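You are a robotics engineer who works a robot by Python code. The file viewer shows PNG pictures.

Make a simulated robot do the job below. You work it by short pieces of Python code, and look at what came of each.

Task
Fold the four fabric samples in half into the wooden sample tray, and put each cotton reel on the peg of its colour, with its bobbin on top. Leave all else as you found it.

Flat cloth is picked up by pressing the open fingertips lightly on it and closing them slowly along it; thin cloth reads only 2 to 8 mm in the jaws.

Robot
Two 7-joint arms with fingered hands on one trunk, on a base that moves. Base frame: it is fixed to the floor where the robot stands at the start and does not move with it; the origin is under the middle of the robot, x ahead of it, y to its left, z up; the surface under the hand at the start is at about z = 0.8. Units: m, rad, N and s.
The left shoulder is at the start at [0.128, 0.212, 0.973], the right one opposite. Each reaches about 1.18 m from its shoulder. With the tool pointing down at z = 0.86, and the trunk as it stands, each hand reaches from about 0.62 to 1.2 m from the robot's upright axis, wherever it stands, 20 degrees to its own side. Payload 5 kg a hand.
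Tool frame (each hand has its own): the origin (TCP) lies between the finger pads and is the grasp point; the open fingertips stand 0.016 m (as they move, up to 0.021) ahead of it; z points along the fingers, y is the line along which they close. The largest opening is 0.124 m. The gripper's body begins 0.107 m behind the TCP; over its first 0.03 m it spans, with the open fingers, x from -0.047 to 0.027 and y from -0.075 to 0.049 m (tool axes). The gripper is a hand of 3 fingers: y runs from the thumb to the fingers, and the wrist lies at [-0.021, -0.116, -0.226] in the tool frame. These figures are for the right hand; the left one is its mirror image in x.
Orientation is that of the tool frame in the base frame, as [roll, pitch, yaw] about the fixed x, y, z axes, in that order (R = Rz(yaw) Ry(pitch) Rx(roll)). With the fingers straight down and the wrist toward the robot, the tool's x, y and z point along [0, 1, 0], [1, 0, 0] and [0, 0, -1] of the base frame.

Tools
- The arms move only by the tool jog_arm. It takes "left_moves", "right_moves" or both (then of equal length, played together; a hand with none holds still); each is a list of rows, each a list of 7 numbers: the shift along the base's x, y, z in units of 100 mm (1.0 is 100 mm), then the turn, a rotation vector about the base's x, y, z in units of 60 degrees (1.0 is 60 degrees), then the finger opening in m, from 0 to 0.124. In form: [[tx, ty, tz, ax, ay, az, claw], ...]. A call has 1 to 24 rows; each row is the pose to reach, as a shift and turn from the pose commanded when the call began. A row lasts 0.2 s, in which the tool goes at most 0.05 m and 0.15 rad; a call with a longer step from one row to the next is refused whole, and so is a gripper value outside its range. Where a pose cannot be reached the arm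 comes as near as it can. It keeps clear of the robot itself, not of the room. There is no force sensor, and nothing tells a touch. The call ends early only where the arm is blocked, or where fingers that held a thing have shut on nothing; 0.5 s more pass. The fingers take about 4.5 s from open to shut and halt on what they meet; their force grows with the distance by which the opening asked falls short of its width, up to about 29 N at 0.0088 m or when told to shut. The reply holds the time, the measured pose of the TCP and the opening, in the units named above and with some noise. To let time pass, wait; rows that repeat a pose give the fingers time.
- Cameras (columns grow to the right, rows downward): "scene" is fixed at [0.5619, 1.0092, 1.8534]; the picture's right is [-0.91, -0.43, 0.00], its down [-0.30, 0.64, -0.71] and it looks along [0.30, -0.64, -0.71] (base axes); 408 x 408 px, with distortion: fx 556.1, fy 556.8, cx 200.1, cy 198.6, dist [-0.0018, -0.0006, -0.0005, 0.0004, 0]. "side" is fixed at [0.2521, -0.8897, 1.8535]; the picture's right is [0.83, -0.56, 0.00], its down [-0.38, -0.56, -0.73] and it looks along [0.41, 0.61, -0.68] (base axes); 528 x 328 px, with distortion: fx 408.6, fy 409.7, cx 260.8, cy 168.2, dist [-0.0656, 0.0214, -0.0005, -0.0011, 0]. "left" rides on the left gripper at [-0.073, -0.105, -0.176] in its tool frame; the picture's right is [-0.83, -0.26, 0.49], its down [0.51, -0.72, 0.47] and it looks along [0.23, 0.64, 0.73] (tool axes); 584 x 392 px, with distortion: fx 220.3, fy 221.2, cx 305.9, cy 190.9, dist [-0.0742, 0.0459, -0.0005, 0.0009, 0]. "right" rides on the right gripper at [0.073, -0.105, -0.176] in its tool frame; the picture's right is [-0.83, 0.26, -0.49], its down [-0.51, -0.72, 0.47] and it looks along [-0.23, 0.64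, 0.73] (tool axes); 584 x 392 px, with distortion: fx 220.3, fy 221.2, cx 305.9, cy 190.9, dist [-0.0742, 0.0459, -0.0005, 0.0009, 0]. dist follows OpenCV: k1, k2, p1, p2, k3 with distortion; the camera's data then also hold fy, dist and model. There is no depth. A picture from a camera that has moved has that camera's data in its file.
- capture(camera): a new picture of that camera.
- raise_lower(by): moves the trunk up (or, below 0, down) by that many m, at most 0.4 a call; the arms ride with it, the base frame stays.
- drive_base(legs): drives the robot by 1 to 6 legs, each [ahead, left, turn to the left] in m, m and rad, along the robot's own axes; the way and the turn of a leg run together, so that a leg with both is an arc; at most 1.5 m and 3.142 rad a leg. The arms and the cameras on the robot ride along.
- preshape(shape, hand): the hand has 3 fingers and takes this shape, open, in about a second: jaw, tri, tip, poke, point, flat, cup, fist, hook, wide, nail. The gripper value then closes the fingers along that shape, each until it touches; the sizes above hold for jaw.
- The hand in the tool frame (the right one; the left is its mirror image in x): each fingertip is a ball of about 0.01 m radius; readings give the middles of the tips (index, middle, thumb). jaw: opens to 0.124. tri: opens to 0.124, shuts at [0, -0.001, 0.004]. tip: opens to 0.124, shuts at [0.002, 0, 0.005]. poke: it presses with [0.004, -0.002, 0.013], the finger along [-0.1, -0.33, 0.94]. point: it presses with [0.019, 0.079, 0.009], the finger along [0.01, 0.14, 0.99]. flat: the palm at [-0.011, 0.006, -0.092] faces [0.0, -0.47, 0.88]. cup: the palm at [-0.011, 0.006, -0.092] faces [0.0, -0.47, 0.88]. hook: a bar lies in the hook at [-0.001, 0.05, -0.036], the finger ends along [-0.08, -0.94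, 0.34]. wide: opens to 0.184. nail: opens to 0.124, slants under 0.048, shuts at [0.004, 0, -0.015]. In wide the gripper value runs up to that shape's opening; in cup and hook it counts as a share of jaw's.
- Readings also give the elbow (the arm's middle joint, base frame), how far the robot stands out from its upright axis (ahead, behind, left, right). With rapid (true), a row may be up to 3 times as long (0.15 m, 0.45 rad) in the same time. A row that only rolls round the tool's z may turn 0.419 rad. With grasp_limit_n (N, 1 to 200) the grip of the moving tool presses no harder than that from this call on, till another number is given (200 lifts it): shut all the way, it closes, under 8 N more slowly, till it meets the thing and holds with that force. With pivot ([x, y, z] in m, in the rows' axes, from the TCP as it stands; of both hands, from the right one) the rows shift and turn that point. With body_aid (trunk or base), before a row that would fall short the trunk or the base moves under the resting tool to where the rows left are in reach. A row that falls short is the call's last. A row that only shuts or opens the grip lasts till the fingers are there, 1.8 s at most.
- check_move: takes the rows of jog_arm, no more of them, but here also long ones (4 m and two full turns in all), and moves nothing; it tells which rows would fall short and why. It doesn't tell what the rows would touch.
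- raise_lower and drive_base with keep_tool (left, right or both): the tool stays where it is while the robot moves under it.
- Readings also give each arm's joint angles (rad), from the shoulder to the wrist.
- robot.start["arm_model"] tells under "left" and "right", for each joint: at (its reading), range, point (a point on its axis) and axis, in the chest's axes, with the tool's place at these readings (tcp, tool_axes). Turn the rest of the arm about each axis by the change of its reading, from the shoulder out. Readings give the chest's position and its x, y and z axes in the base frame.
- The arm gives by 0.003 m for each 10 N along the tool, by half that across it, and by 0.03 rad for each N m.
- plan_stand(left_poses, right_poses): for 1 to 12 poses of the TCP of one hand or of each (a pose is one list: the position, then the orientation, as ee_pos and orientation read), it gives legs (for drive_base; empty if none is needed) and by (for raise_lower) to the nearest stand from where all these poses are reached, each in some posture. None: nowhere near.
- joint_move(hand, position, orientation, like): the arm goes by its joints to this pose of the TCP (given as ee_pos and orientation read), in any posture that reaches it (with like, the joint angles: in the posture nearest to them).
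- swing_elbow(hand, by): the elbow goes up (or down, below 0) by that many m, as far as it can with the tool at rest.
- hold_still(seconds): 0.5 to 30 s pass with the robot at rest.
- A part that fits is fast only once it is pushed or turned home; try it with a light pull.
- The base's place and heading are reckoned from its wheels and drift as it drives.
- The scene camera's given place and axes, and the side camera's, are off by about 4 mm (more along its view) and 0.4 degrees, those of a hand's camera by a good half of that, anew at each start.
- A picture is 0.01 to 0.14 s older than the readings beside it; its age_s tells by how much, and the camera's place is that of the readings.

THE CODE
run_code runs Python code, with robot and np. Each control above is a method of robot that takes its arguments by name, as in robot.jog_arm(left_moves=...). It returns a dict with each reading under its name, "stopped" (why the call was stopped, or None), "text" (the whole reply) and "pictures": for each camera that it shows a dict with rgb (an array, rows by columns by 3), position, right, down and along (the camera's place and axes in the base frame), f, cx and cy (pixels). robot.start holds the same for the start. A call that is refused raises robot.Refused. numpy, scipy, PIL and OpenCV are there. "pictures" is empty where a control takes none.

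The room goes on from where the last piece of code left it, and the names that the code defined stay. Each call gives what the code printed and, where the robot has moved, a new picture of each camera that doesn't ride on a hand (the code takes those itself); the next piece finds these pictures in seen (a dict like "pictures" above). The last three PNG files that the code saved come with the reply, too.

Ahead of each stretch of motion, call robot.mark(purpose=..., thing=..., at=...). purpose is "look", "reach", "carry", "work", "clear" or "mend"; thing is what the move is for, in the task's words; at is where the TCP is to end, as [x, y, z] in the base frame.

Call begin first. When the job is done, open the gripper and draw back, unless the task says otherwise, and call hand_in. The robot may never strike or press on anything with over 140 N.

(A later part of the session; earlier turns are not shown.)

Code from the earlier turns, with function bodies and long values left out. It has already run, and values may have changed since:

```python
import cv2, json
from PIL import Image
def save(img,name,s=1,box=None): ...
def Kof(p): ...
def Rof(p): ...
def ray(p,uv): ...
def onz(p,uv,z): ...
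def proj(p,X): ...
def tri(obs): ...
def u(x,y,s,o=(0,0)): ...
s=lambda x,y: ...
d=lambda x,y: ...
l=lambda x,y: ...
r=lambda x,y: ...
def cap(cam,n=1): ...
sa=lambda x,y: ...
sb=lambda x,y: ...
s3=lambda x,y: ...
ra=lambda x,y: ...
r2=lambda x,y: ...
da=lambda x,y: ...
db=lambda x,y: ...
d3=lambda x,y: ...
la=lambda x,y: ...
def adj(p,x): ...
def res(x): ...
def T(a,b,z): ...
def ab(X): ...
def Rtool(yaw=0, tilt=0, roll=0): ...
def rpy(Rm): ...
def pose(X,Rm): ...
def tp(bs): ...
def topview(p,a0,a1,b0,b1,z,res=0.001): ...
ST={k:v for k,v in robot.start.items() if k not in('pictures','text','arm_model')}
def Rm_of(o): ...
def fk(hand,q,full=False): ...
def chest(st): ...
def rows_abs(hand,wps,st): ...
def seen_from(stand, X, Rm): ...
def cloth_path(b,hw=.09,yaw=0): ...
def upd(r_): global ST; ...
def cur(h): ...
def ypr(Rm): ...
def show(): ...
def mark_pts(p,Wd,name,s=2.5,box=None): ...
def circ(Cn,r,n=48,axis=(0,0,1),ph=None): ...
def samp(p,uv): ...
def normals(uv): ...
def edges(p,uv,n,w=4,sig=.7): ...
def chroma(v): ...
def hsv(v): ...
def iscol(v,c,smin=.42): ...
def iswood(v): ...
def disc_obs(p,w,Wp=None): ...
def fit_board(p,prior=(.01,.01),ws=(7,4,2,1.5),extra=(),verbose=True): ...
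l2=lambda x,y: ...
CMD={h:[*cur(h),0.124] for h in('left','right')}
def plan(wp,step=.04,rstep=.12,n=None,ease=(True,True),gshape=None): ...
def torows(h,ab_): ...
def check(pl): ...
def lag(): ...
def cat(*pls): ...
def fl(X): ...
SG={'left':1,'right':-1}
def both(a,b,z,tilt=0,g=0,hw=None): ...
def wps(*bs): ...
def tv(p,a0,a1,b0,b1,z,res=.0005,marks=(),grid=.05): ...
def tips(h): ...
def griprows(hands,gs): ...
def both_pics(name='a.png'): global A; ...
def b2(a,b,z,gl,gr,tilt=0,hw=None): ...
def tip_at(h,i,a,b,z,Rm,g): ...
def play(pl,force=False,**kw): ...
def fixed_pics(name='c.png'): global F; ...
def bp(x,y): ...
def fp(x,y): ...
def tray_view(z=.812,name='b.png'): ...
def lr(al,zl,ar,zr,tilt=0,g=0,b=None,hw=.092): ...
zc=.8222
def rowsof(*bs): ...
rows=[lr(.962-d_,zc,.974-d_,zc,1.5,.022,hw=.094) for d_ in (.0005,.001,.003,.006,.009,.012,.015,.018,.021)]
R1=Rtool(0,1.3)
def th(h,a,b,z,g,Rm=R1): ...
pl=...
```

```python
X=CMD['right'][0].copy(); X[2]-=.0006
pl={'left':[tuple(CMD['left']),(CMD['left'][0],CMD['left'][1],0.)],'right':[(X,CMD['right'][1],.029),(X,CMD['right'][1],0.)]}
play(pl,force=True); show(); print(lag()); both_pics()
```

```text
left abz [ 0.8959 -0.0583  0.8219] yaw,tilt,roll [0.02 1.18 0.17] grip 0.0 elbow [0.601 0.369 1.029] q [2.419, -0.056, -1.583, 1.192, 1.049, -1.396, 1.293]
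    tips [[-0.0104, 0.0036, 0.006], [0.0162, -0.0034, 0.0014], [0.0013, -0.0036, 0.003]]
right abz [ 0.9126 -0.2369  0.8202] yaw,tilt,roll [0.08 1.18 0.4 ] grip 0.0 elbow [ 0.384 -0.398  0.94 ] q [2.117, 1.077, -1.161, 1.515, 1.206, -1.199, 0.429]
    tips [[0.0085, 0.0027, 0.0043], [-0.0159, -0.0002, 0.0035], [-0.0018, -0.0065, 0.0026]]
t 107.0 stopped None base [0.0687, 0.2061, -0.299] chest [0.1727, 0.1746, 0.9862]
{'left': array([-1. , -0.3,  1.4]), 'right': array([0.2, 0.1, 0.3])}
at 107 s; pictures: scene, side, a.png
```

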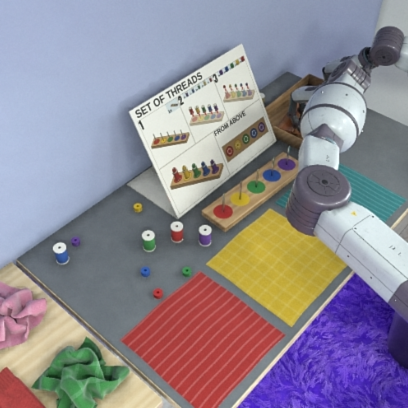

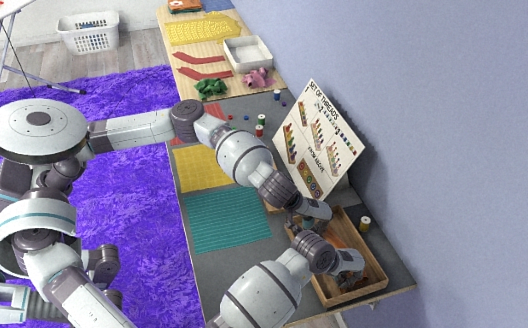

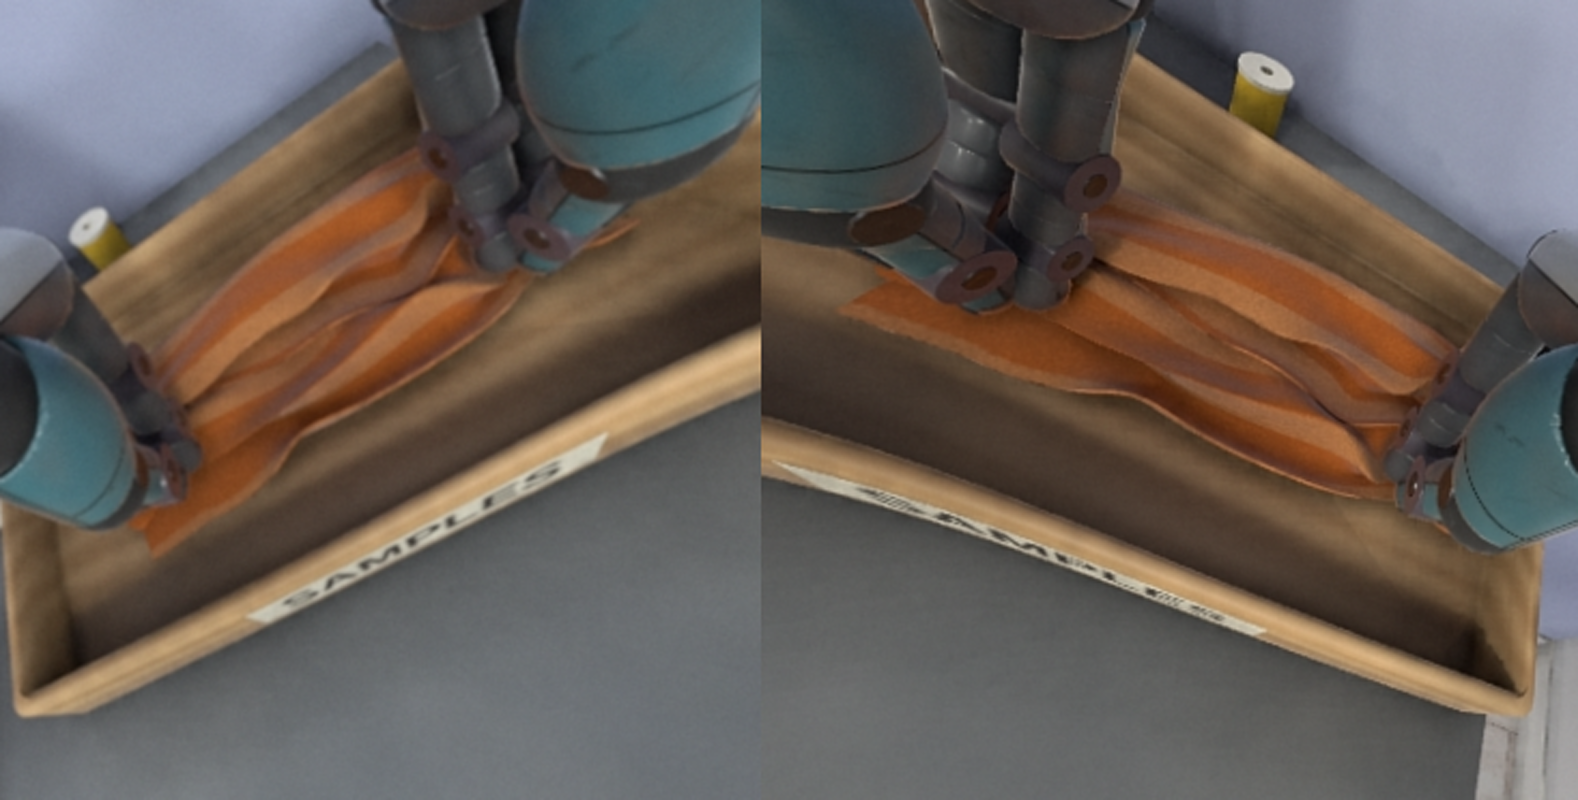

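```python
pl=plan({h:[(CMD[h][0]+[0,0,.027],CMD[h][1],0.)] for h in SG},n=4)
try: play(pl)
except RuntimeError as e: print(e)
show(); print(lag()); both_pics(); tray_view()
```

```text
left abz [ 0.896  -0.0577  0.8482] yaw,tilt,roll [0.02 1.18 0.17] grip 0.0 elbow [0.598 0.368 1.046] q [2.459, -0.058, -1.576, 1.182, 1.086, -1.407, 1.276]
    tips [[-0.009, 0.0074, 0.0048], [0.0154, 0.0042, 0.0043], [0.0003, -0.0075, 0.003]]
right abz [ 0.9121 -0.2374  0.8473] yaw,tilt,roll [0.08 1.18 0.4 ] grip 0.0 elbow [ 0.389 -0.397  0.948] q [2.15, 1.07, -1.143, 1.506, 1.218, -1.243, 0.417]
    tips [[0.0092, 0.0079, 0.0048], [-0.0155, 0.0052, 0.0039], [-0.0021, -0.0057, 0.0036]]
t 108.6 stopped None base [0.0687, 0.2061, -0.299] chest [0.1732, 0.1746, 0.9852]
{'left': array([-0.9,  0.3,  0.7]), 'right': array([-0.3, -0.4,  0.4])}
at 109 s; pictures: scene, side, a.png, b.png
```

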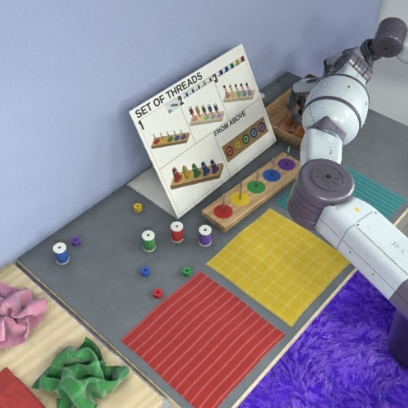

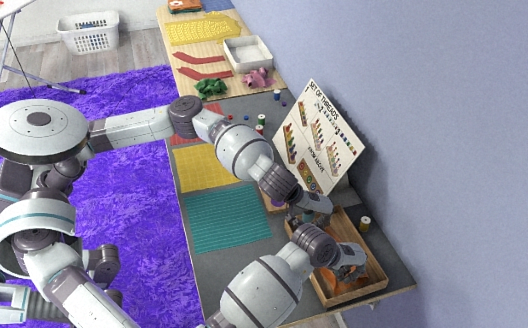

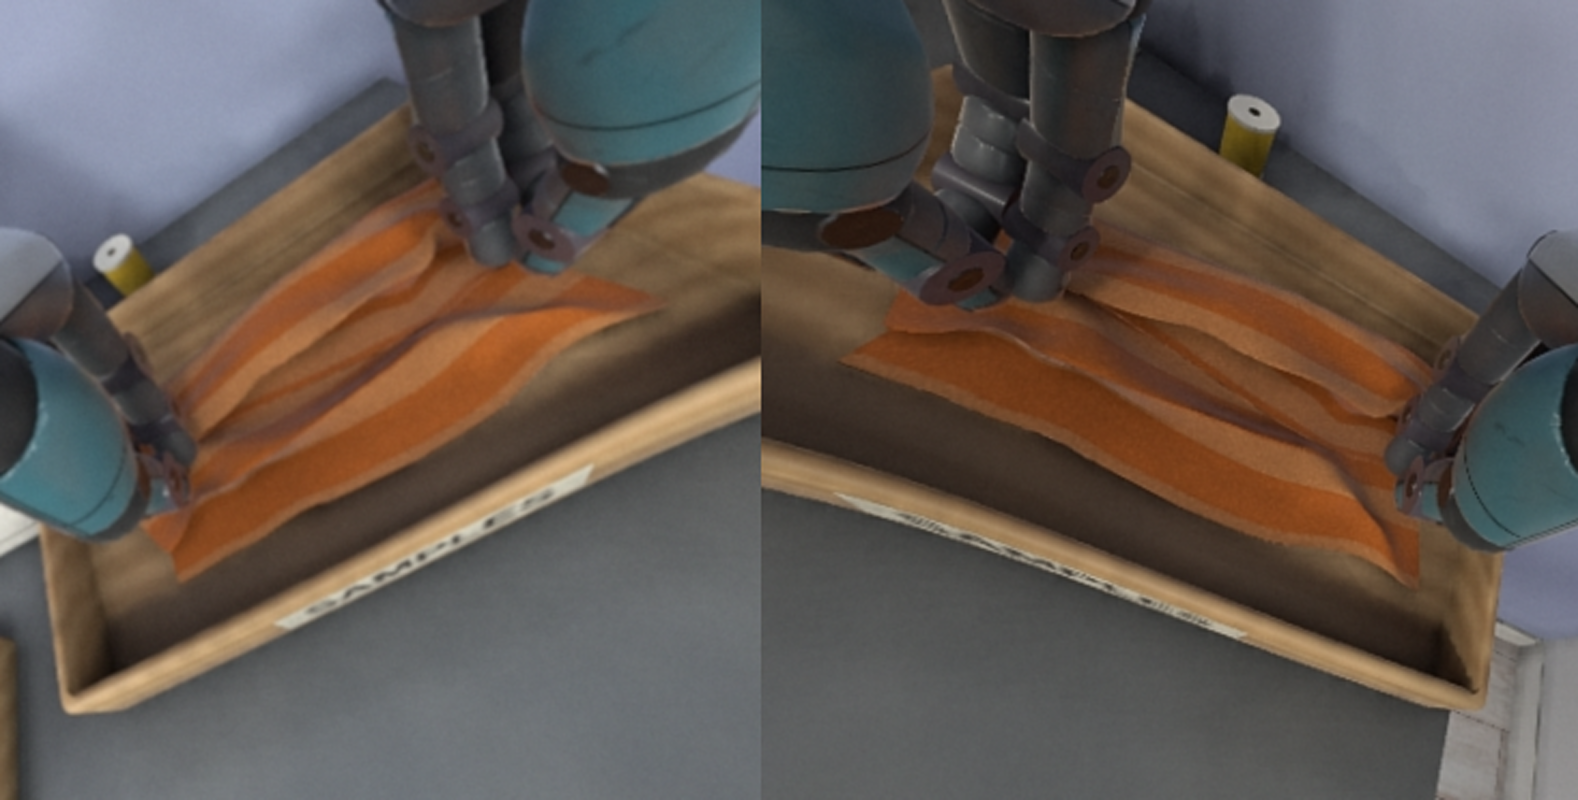

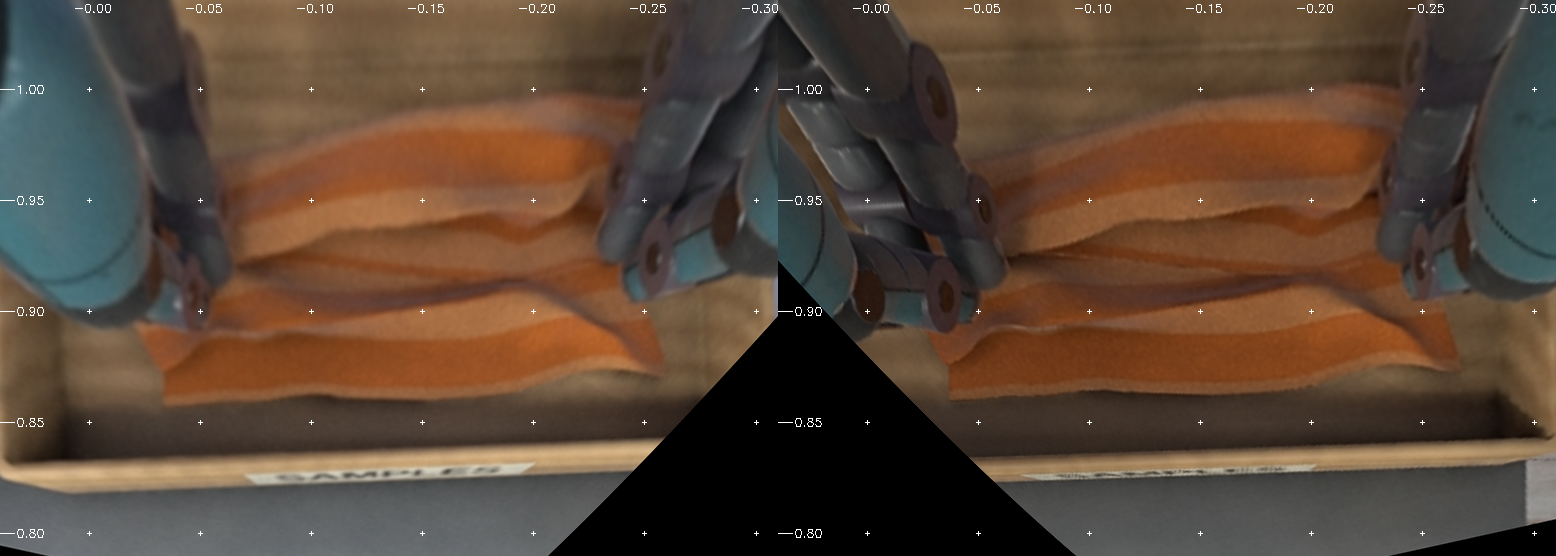

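```python
F={c:cap(c,6) for c in('scene','side')}
a=cv2.resize(F['side']['rgb'][240:310,315:390],None,fx=11,fy=11,interpolation=cv2.INTER_CUBIC)
b=cv2.resize(F['scene']['rgb'][85:155,255:320],None,fx=11,fy=11,interpolation=cv2.INTER_CUBIC)
Image.fromarray((255*(np.hstack([a,b])/255.)**.75).astype(np.uint8)).save('c.png')
A={c:cap(c,3) for c in('left','right')}
a=cv2.resize(A['right']['rgb'][100:220,20:180],None,fx=5,fy=5,interpolation=cv2.INTER_CUBIC); b=cv2.resize(A['left']['rgb'][80:200,390:550],None,fx=5,fy=5,interpolation=cv2.INTER_CUBIC)
Image.fromarray((255*(np.hstack([a,b])/255.)**.75).astype(np.uint8)).save('a.png')
```

```text
at 109 s; pictures: c.png, a.png
```

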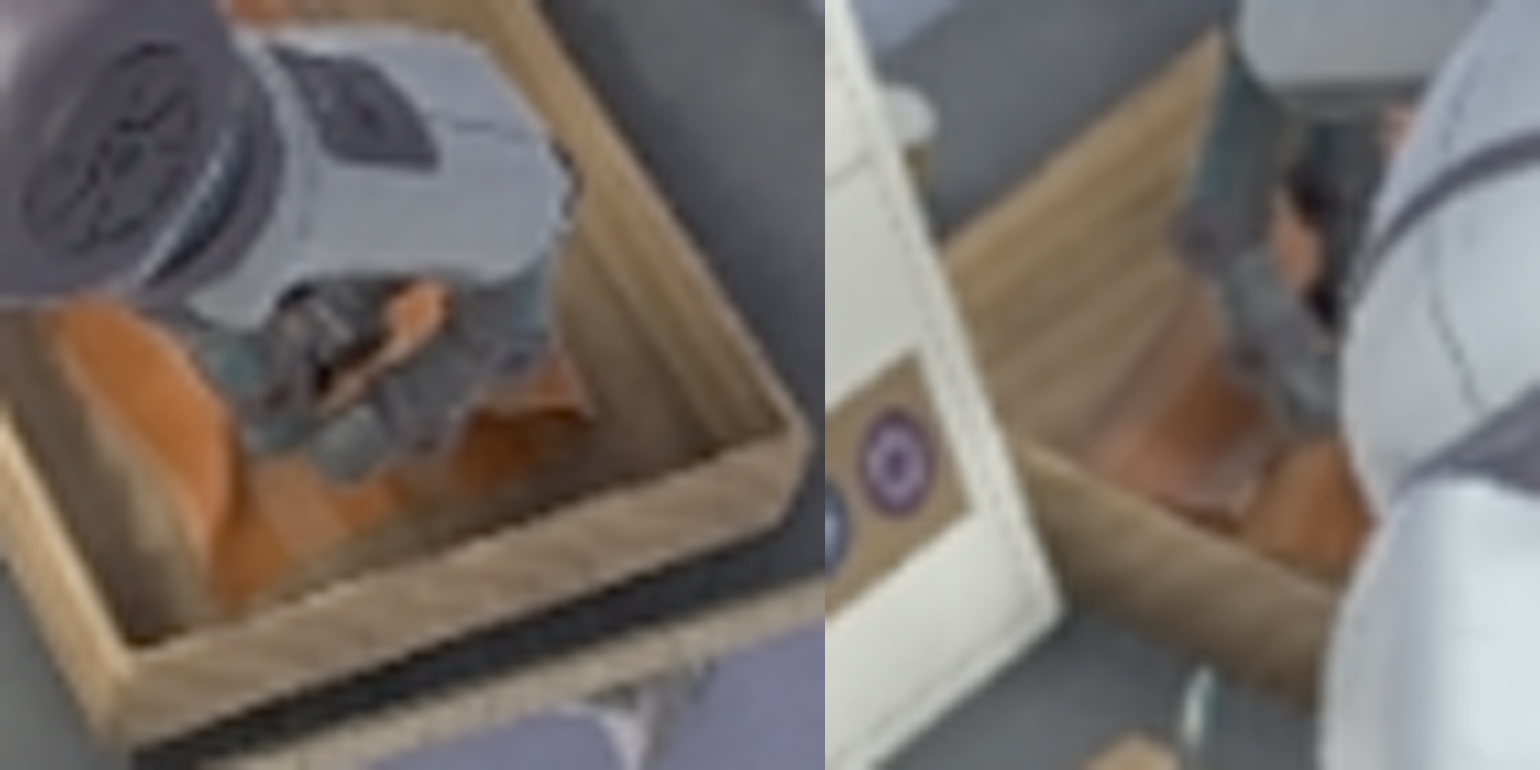

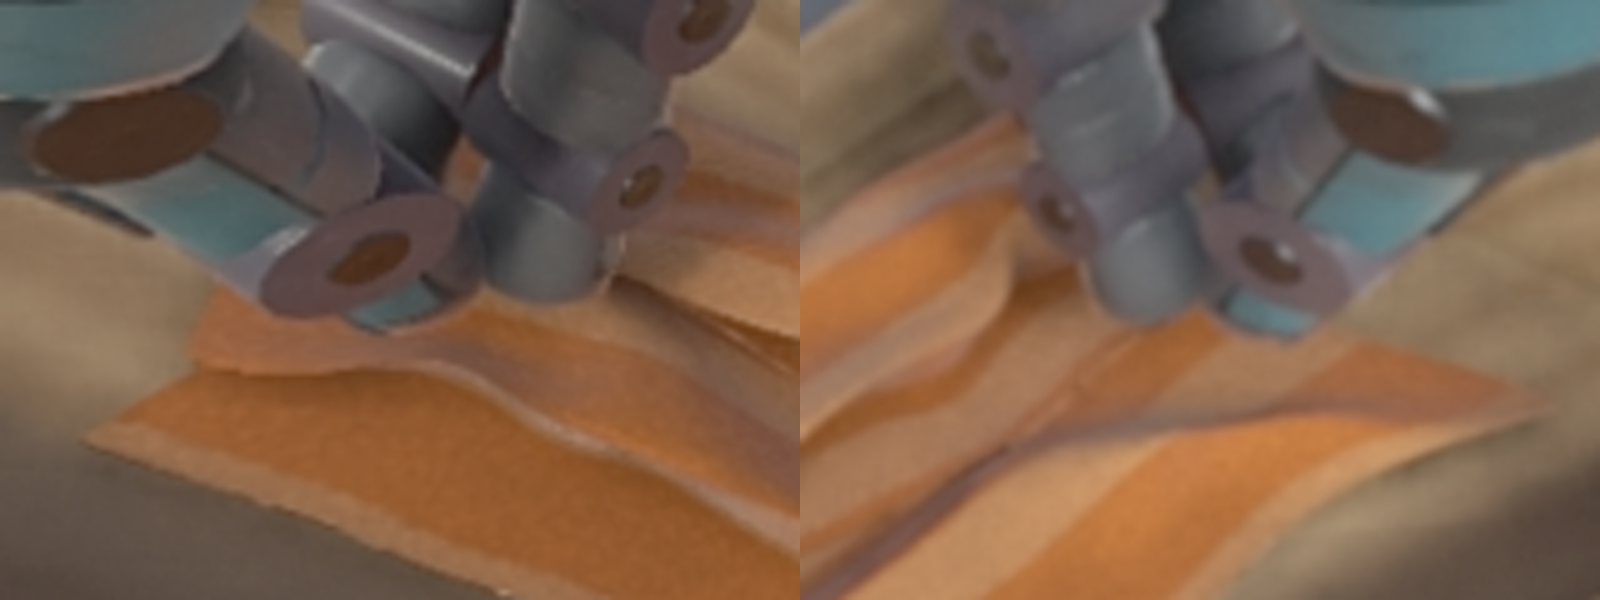

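```python
R1=Rtool(0,.6)
pl=plan({'left':[th('left',.866,-.060,.842,.022,R1)],'right':[th('right',.875,-.234,.842,.030,R1)]},n=2)
pl={h:pl[h]+[pl[h][-1]] for h in pl}
for h,g in(('left',.022),('right',.030)): pl[h]=[(X,Rm,g) for X,Rm,_ in pl[h]]
play(pl); print(ST['left_grip_width'],ST['right_grip_width'],ST['time'])
both_pics()
mk=tips('left')+tips('right')
Image.fromarray(np.hstack([tv(A[c],.79,1.04,-.31,.04,.811,res=.00045,marks=mk) for c in('left','right')])).save('b.png'); show()
```

```text
0.022 0.0311 110.3
left abz [ 0.8876 -0.0599  0.8427] yaw,tilt,roll [-0.21  0.72  0.  ] grip 0.022 elbow [0.598 0.371 1.042] q [2.45, -0.052, -1.573, 1.204, 1.086, -1.414, 1.29]
    tips [[-0.0076, 0.0208, 0.0047], [0.0148, 0.0197, 0.0047], [-0.0003, -0.023, 0.0048]]
right abz [ 0.9014 -0.2342  0.8429] yaw,tilt,roll [0.19 0.72 0.4 ] grip 0.0311 elbow [ 0.382 -0.401  0.946] q [2.142, 1.086, -1.141, 1.539, 1.22, -1.25, 0.431]
    tips [[0.0084, 0.0245, 0.0052], [-0.0166, 0.0254, 0.0039], [0.0007, -0.026, 0.0039]]
t 110.3 stopped None base [0.0687, 0.2061, -0.299] chest [0.1731, 0.1746, 0.9852]
at 110 s; pictures: scene, side, a.png, b.png
```

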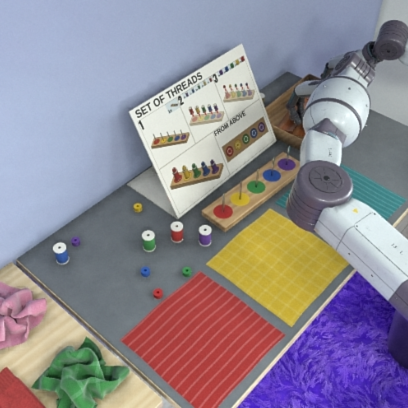

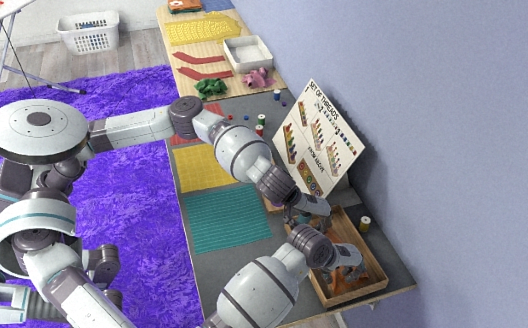

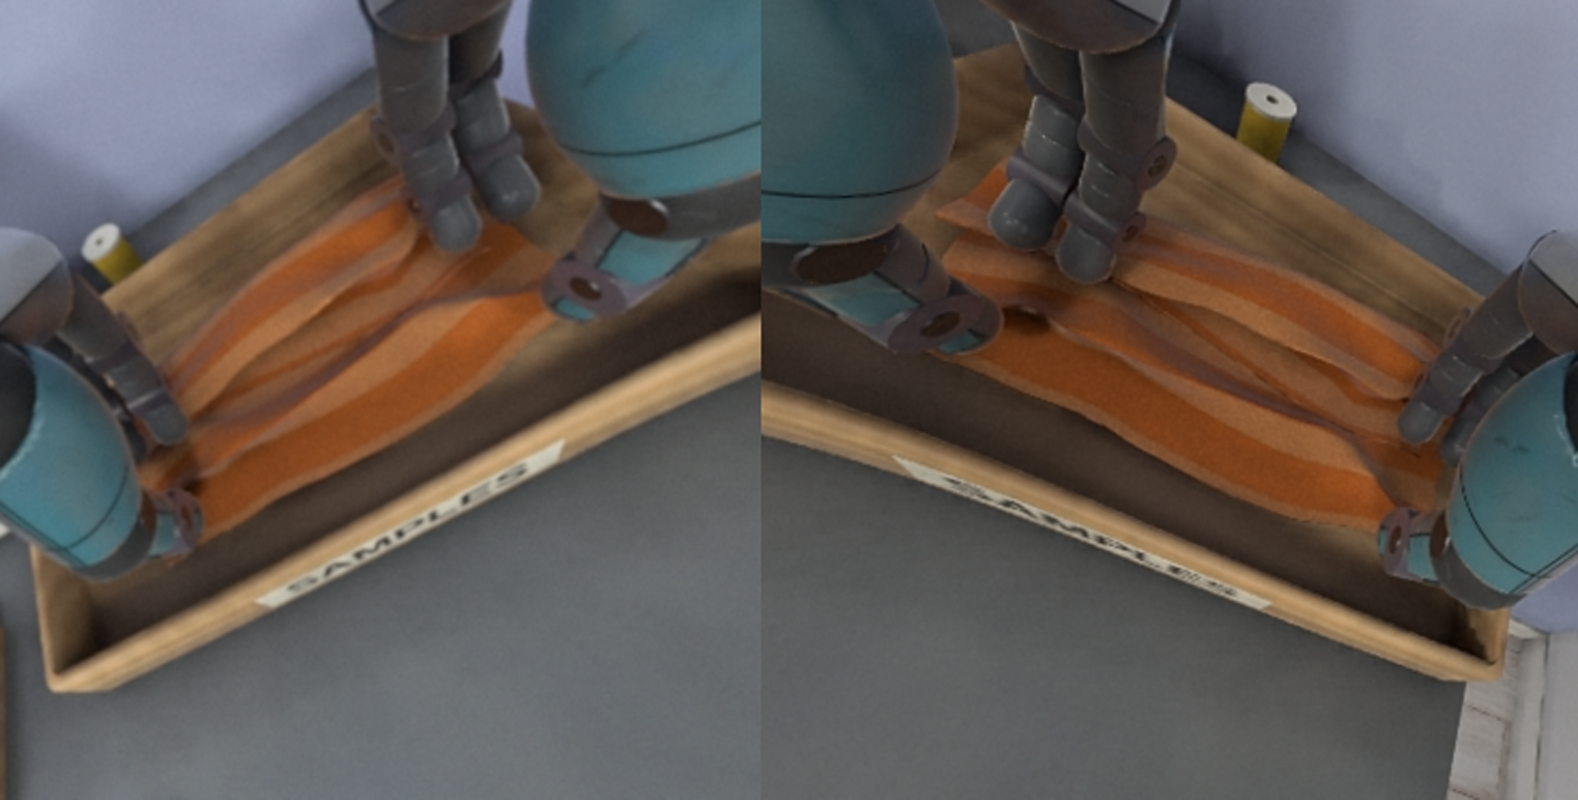

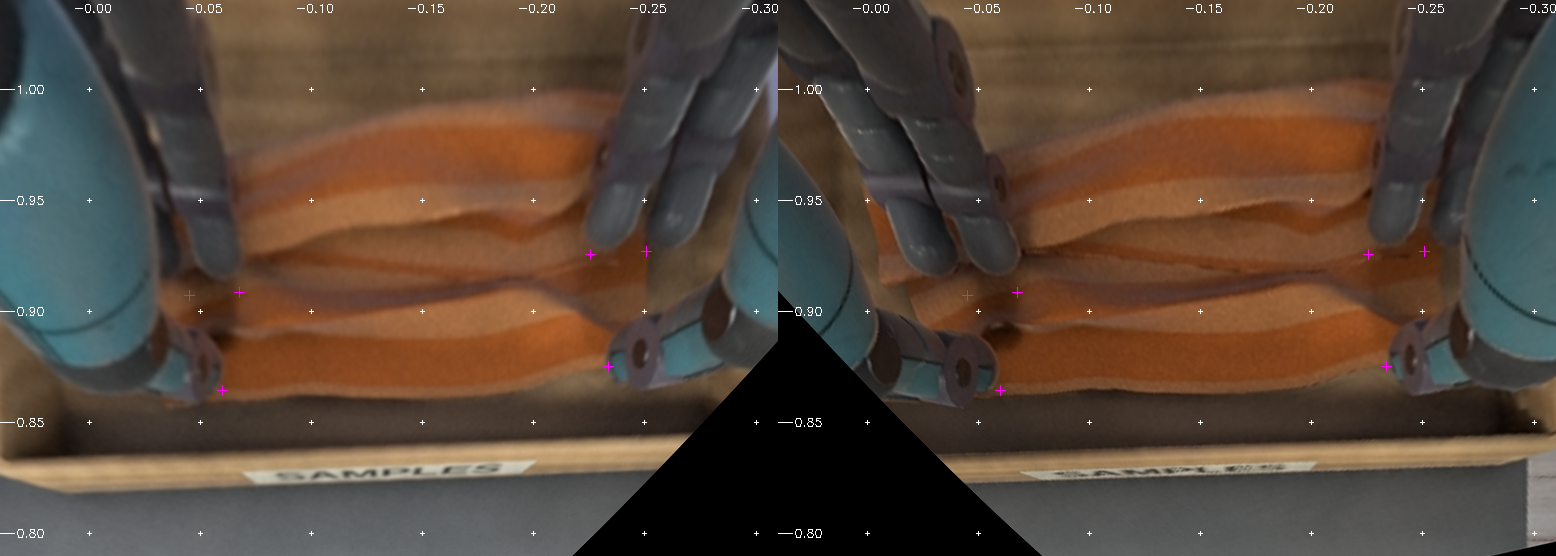

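```python
pl=plan({'left':[th('left',.8675,-.060,.8197,.022,R1)],'right':[th('right',.875,-.232,.8180,.027,R1)]},n=4)
play(pl); print(lag())
play(griprows(SG,[0,0]),force=True); show(); print(lag()); both_pics()
```

```text
{'left': array([-1.3,  0.1,  2.1]), 'right': array([-0.3, -0.5,  2.3])}
left abz [ 0.8885 -0.0598  0.8233] yaw,tilt,roll [-0.49  1.01 -0.4 ] grip 0.0 elbow [0.6   0.373 1.029] q [2.426, -0.047, -1.581, 1.216, 1.058, -1.395, 1.304]
    tips [[-0.0087, 0.0045, 0.005], [0.0149, 0.0034, 0.0043], [0.0014, -0.0093, 0.0034]]
right abz [ 0.8986 -0.2321  0.8209] yaw,tilt,roll [0.31 0.49 0.69] grip 0.0 elbow [ 0.377 -0.404  0.942] q [2.129, 1.098, -1.173, 1.553, 1.223, -1.211, 0.447]
    tips [[0.0073, 0.0039, 0.0045], [-0.0163, -0.0024, 0.0025], [0.0, -0.0089, 0.0045]]
t 113.7 stopped None base [0.0687, 0.2061, -0.299] chest [0.1729, 0.1749, 0.9843]
{'left': array([-0.9,  0.2,  3.6]), 'right': array([-0.9, -0.1,  2.9])}
at 114 s; pictures: scene, side, a.png
```

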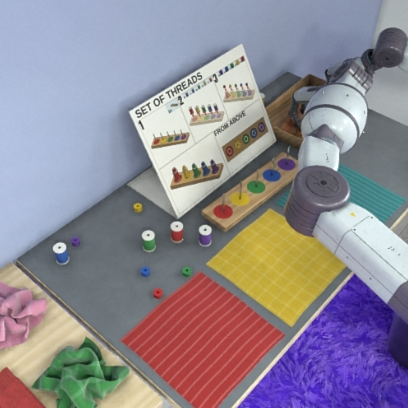

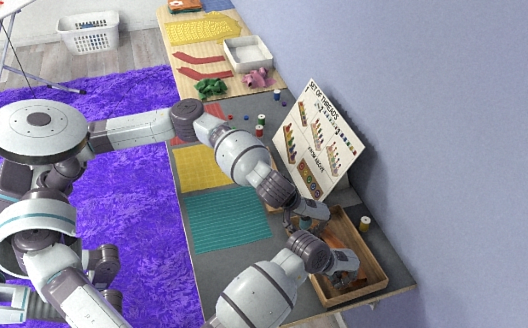

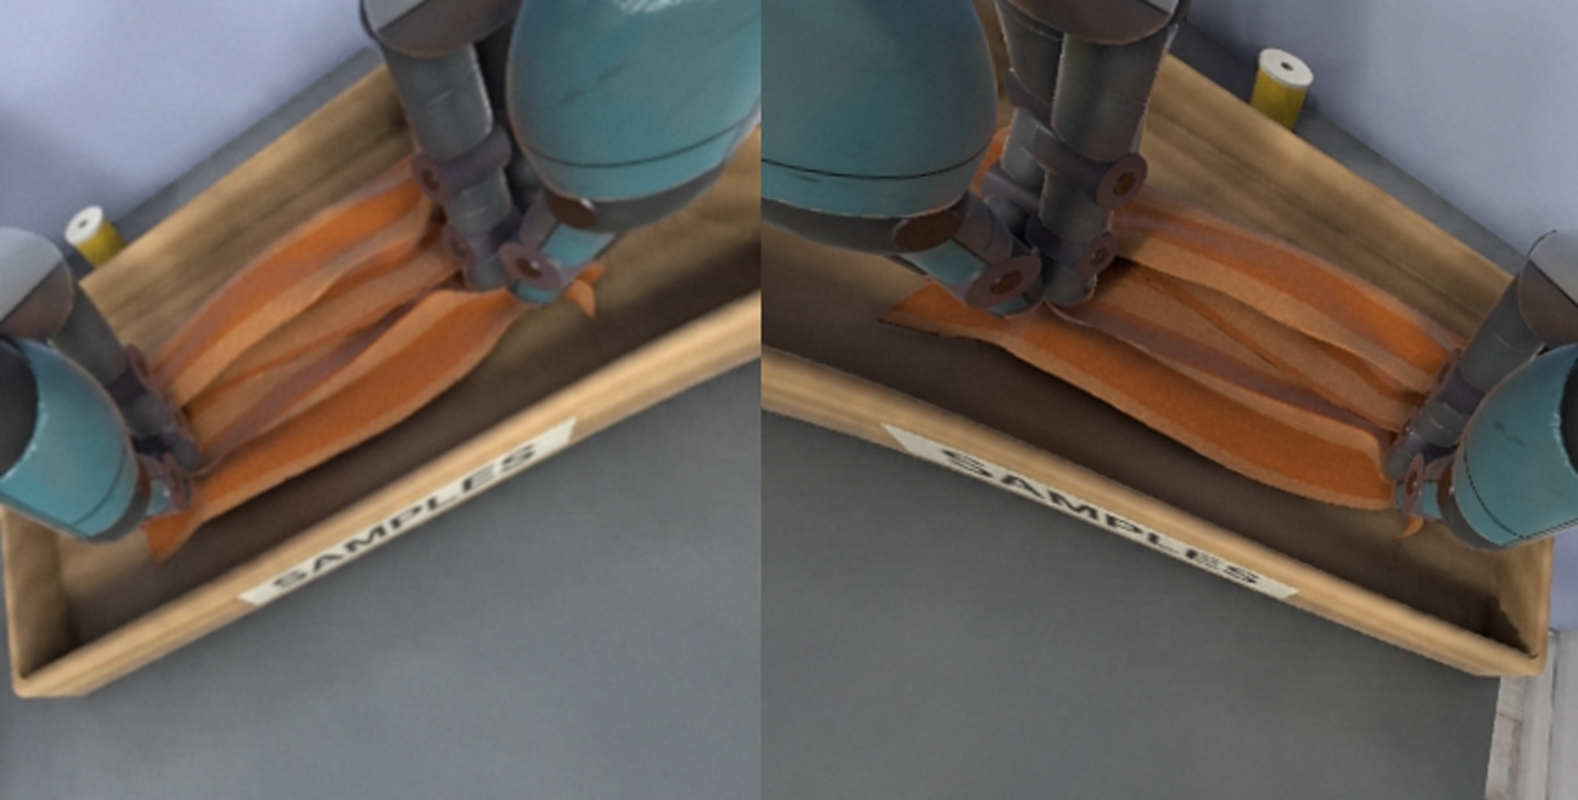

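```python
pl=plan({h:[(CMD[h][0]+[0,0,.035],CMD[h][1],0.)] for h in SG},n=5)
try: play(pl)
except RuntimeError as e: print(e)
show(); print(lag()); both_pics(); tray_view()
```

```text
left abz [ 0.8891 -0.0597  0.8555] yaw,tilt,roll [-0.49  0.89 -0.17] grip 0.0 elbow [0.598 0.37  1.048] q [2.461, -0.052, -1.56, 1.197, 1.091, -1.417, 1.276]
    tips [[-0.008, 0.0012, 0.0038], [0.0149, 0.0034, 0.0043], [0.0015, -0.0077, 0.0032]]
right abz [ 0.8995 -0.2322  0.8532] yaw,tilt,roll [0.31 0.49 0.8 ] grip 0.0 elbow [ 0.382 -0.401  0.951] q [2.162, 1.086, -1.148, 1.538, 1.237, -1.264, 0.429]
    tips [[0.0083, 0.0063, 0.0049], [-0.0152, 0.005, 0.0056], [-0.0012, -0.0067, 0.0033]]
t 115.6 stopped None base [0.0687, 0.2061, -0.299] chest [0.1732, 0.1746, 0.9852]
{'left': array([-0.3,  0.3,  0.8]), 'right': array([ 0. , -0.2,  0.2])}
at 116 s; pictures: scene, side, a.png, b.png
```

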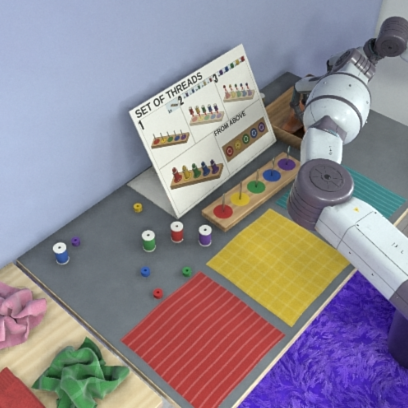

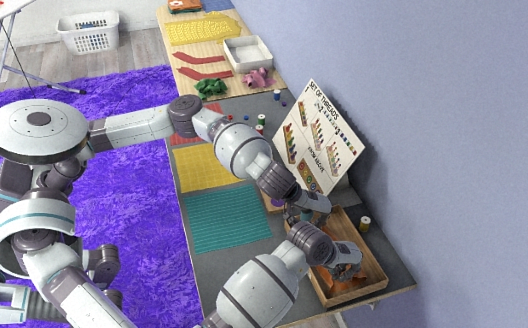

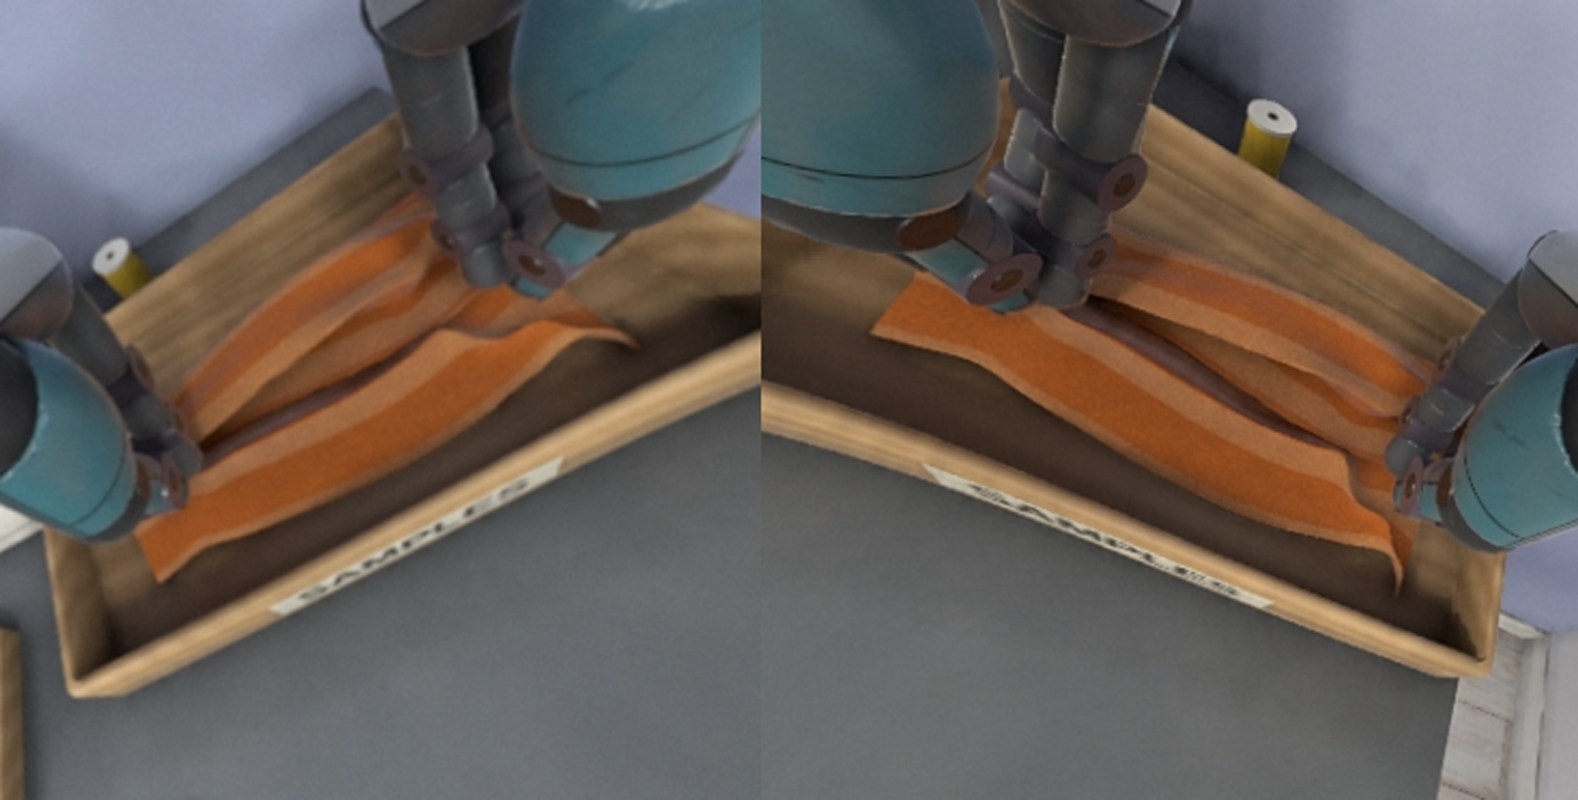

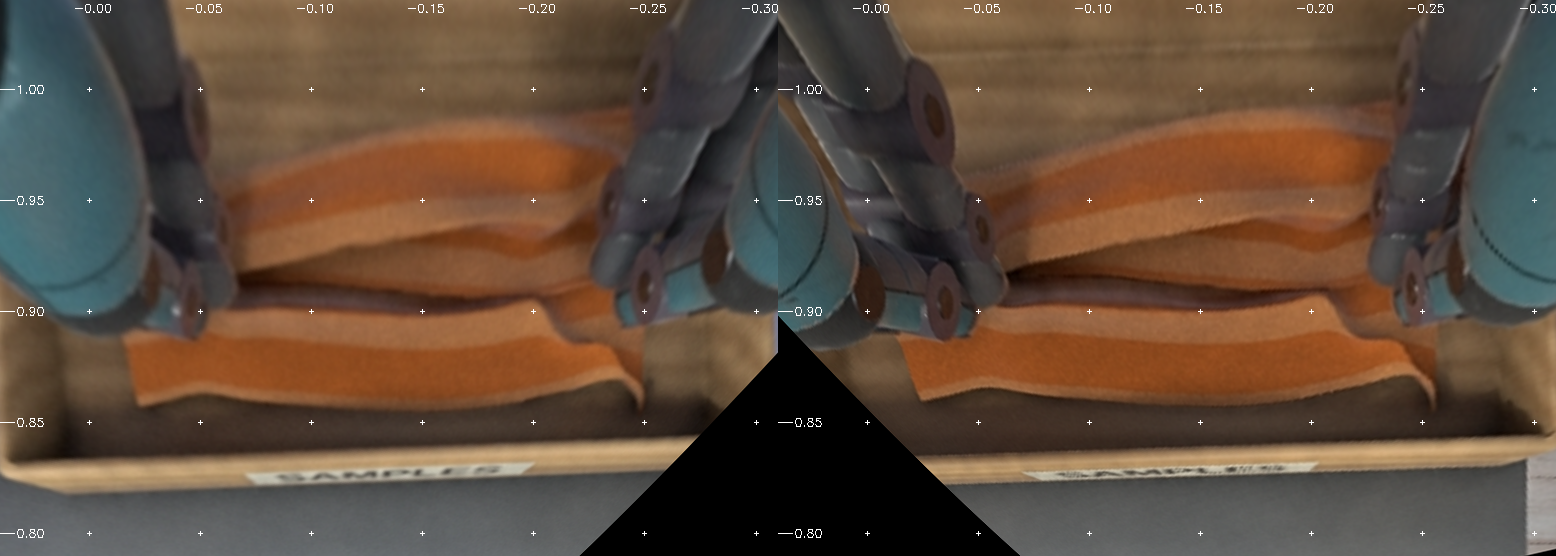

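```python
pl=plan({'left':[(T(.888,-.052,.90),Rtool(-14,.6),0.)],'right':[(T(.893,-.215,.868),Rtool(13,.6),.026)]},n=6)
pl['right']=[(X,Rm,.026) for X,Rm,_ in pl['right']]
play(pl); show(); print(lag()); both_pics()
mk=tips('left')+tips('right')
Image.fromarray(np.hstack([tv(A[c],.79,1.04,-.31,.04,.811,res=.00045,marks=mk) for c in('left','right')])).save('b.png'); fixed_pics()
```

```text
left abz [ 0.8878 -0.0519  0.9006] yaw,tilt,roll [-13.79   0.49   0.  ] grip 0.0 elbow [0.597 0.396 1.064] q [2.492, 0.002, -1.504, 1.216, 1.178, -1.335, 1.018]
    tips [[-0.008, 0.0012, 0.0038], [0.0149, 0.0034, 0.0043], [0.0015, -0.0077, 0.0032]]
right abz [ 0.8934 -0.2149  0.8689] yaw,tilt,roll [12.8   0.49  0.  ] grip 0.0238 elbow [ 0.386 -0.399  0.952] q [2.168, 1.077, -1.115, 1.518, 1.361, -1.258, 0.192]
    tips [[0.0092, 0.0224, 0.0058], [-0.0161, 0.0235, 0.0045], [0.0003, -0.0242, 0.0039]]
t 117.8 stopped None base [0.0687, 0.2061, -0.299] chest [0.1735, 0.1746, 0.9842]
{'left': array([-0.2,  0.1,  0.6]), 'right': array([0.4, 0.1, 0.9])}
at 118 s; pictures: scene, side, a.png, b.png, c.png
```

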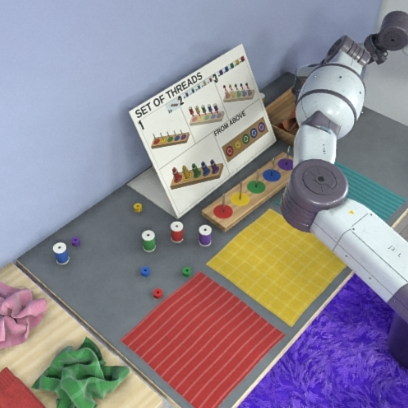

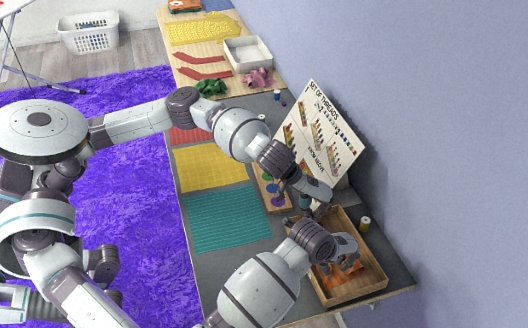

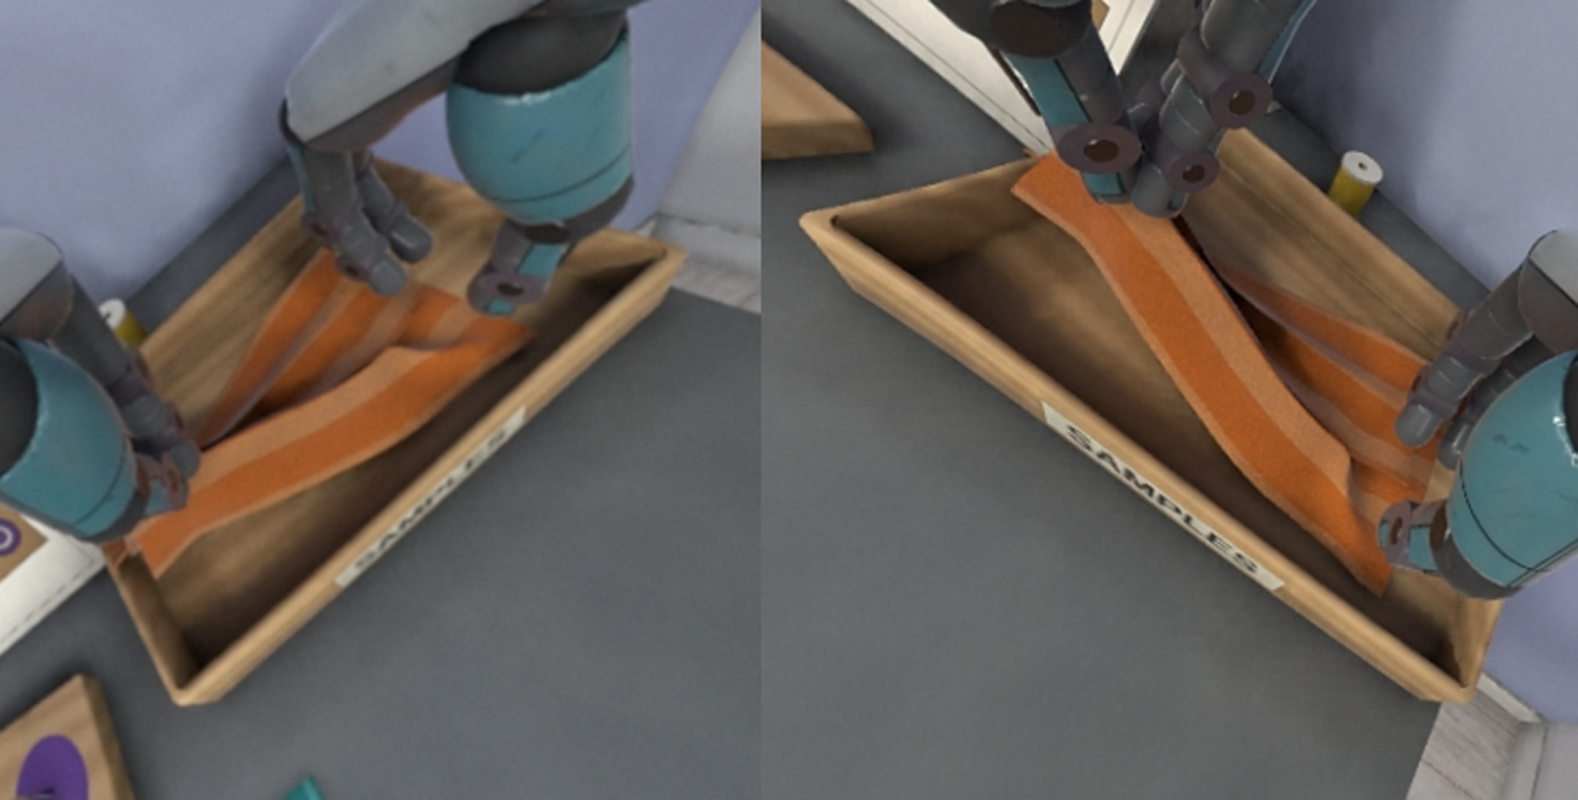

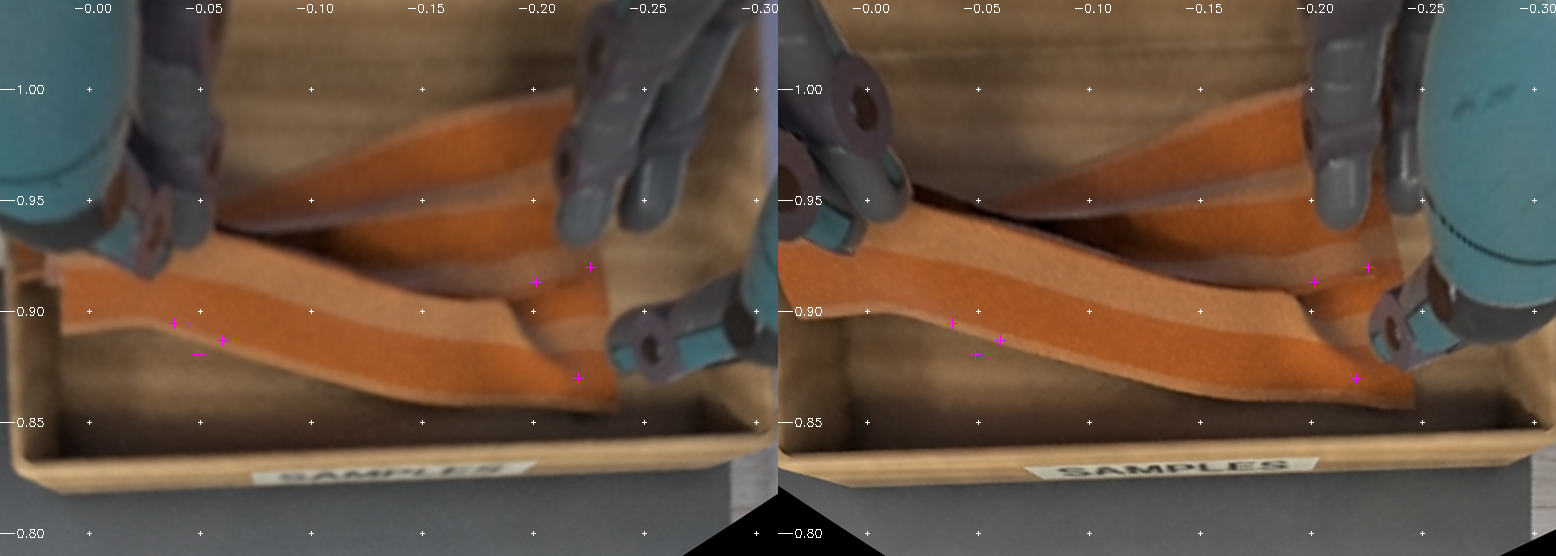

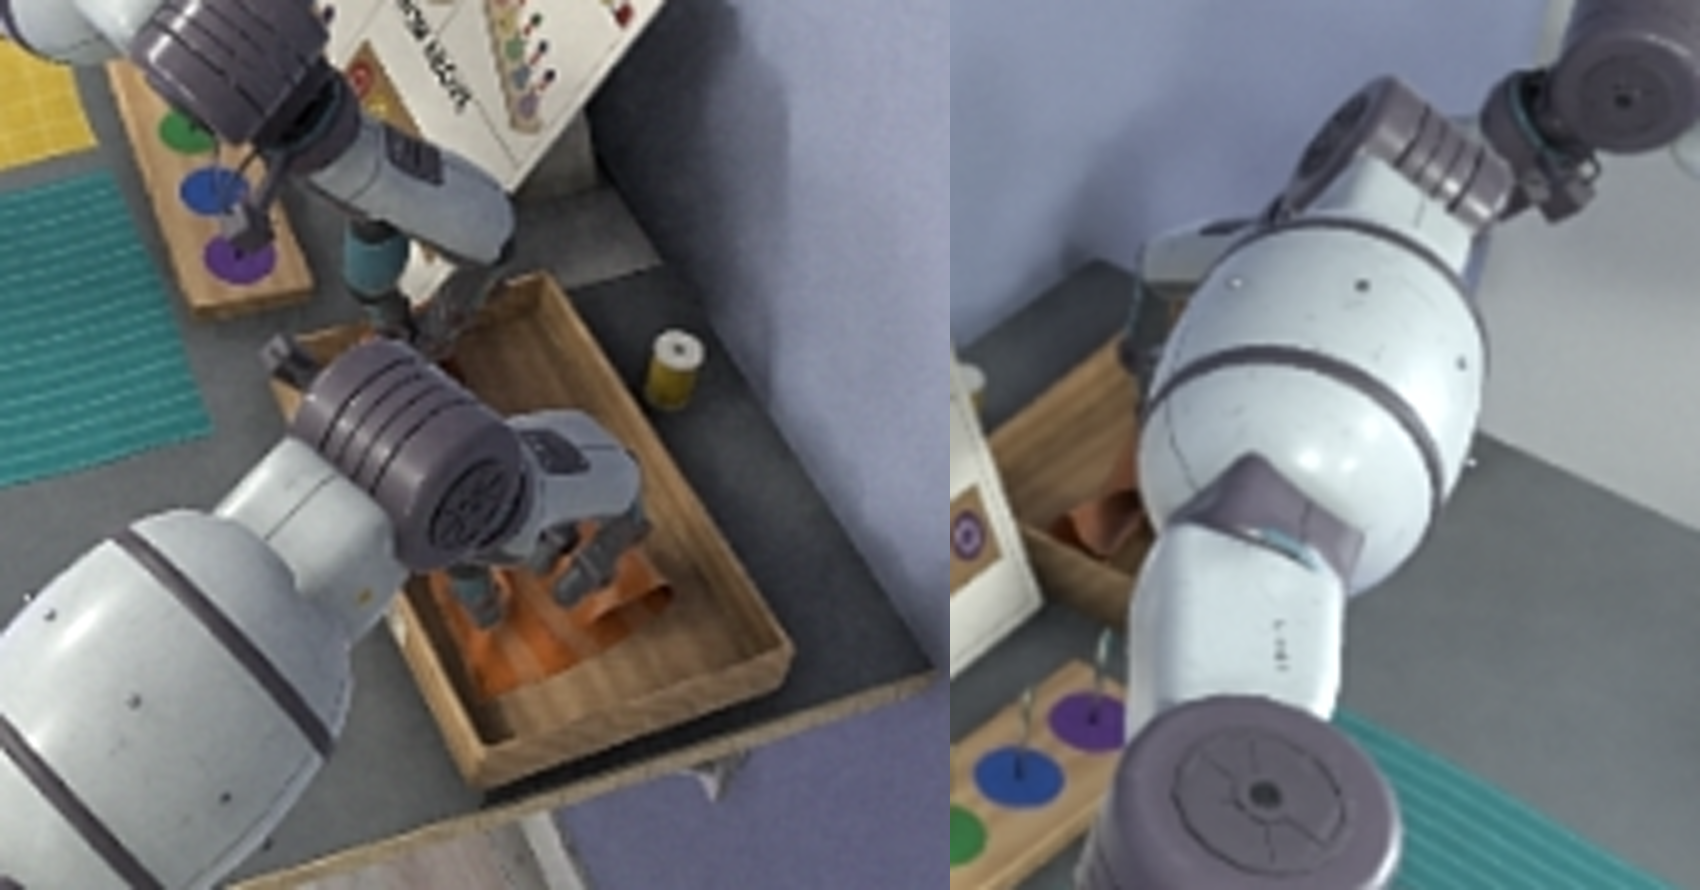

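```python
X,e=tri([bp(387,345),bp(1342,443)]); print(ab(X),e)
X,e=tri([bp(531,337),bp(1383,597)]); print(ab(X),e)
for z in (.825,.83,.835,.84): print(z,ab(onz(*bp(1342,443),z)),ab(onz(*bp(387,345),z)))
```

```text
[ 0.9037 -0.1837  0.8192] [array([-0.5, -0.8]), array([-0.8,  0.7])]
[ 0.8808 -0.2714  0.7406] [array([-1.1, -1.1]), array([-1. ,  1.1])]
0.825 [ 0.9017 -0.1836  0.825 ] [ 0.8993 -0.1813  0.825 ]
0.83 [ 0.8987 -0.1832  0.83  ] [ 0.8967 -0.1796  0.83  ]
0.835 [ 0.8958 -0.1829  0.835 ] [ 0.894 -0.178  0.835]
0.84 [ 0.8929 -0.1825  0.84  ] [ 0.8914 -0.1763  0.84  ]
at 118 s; pictures: none, as the robot has not moved
```

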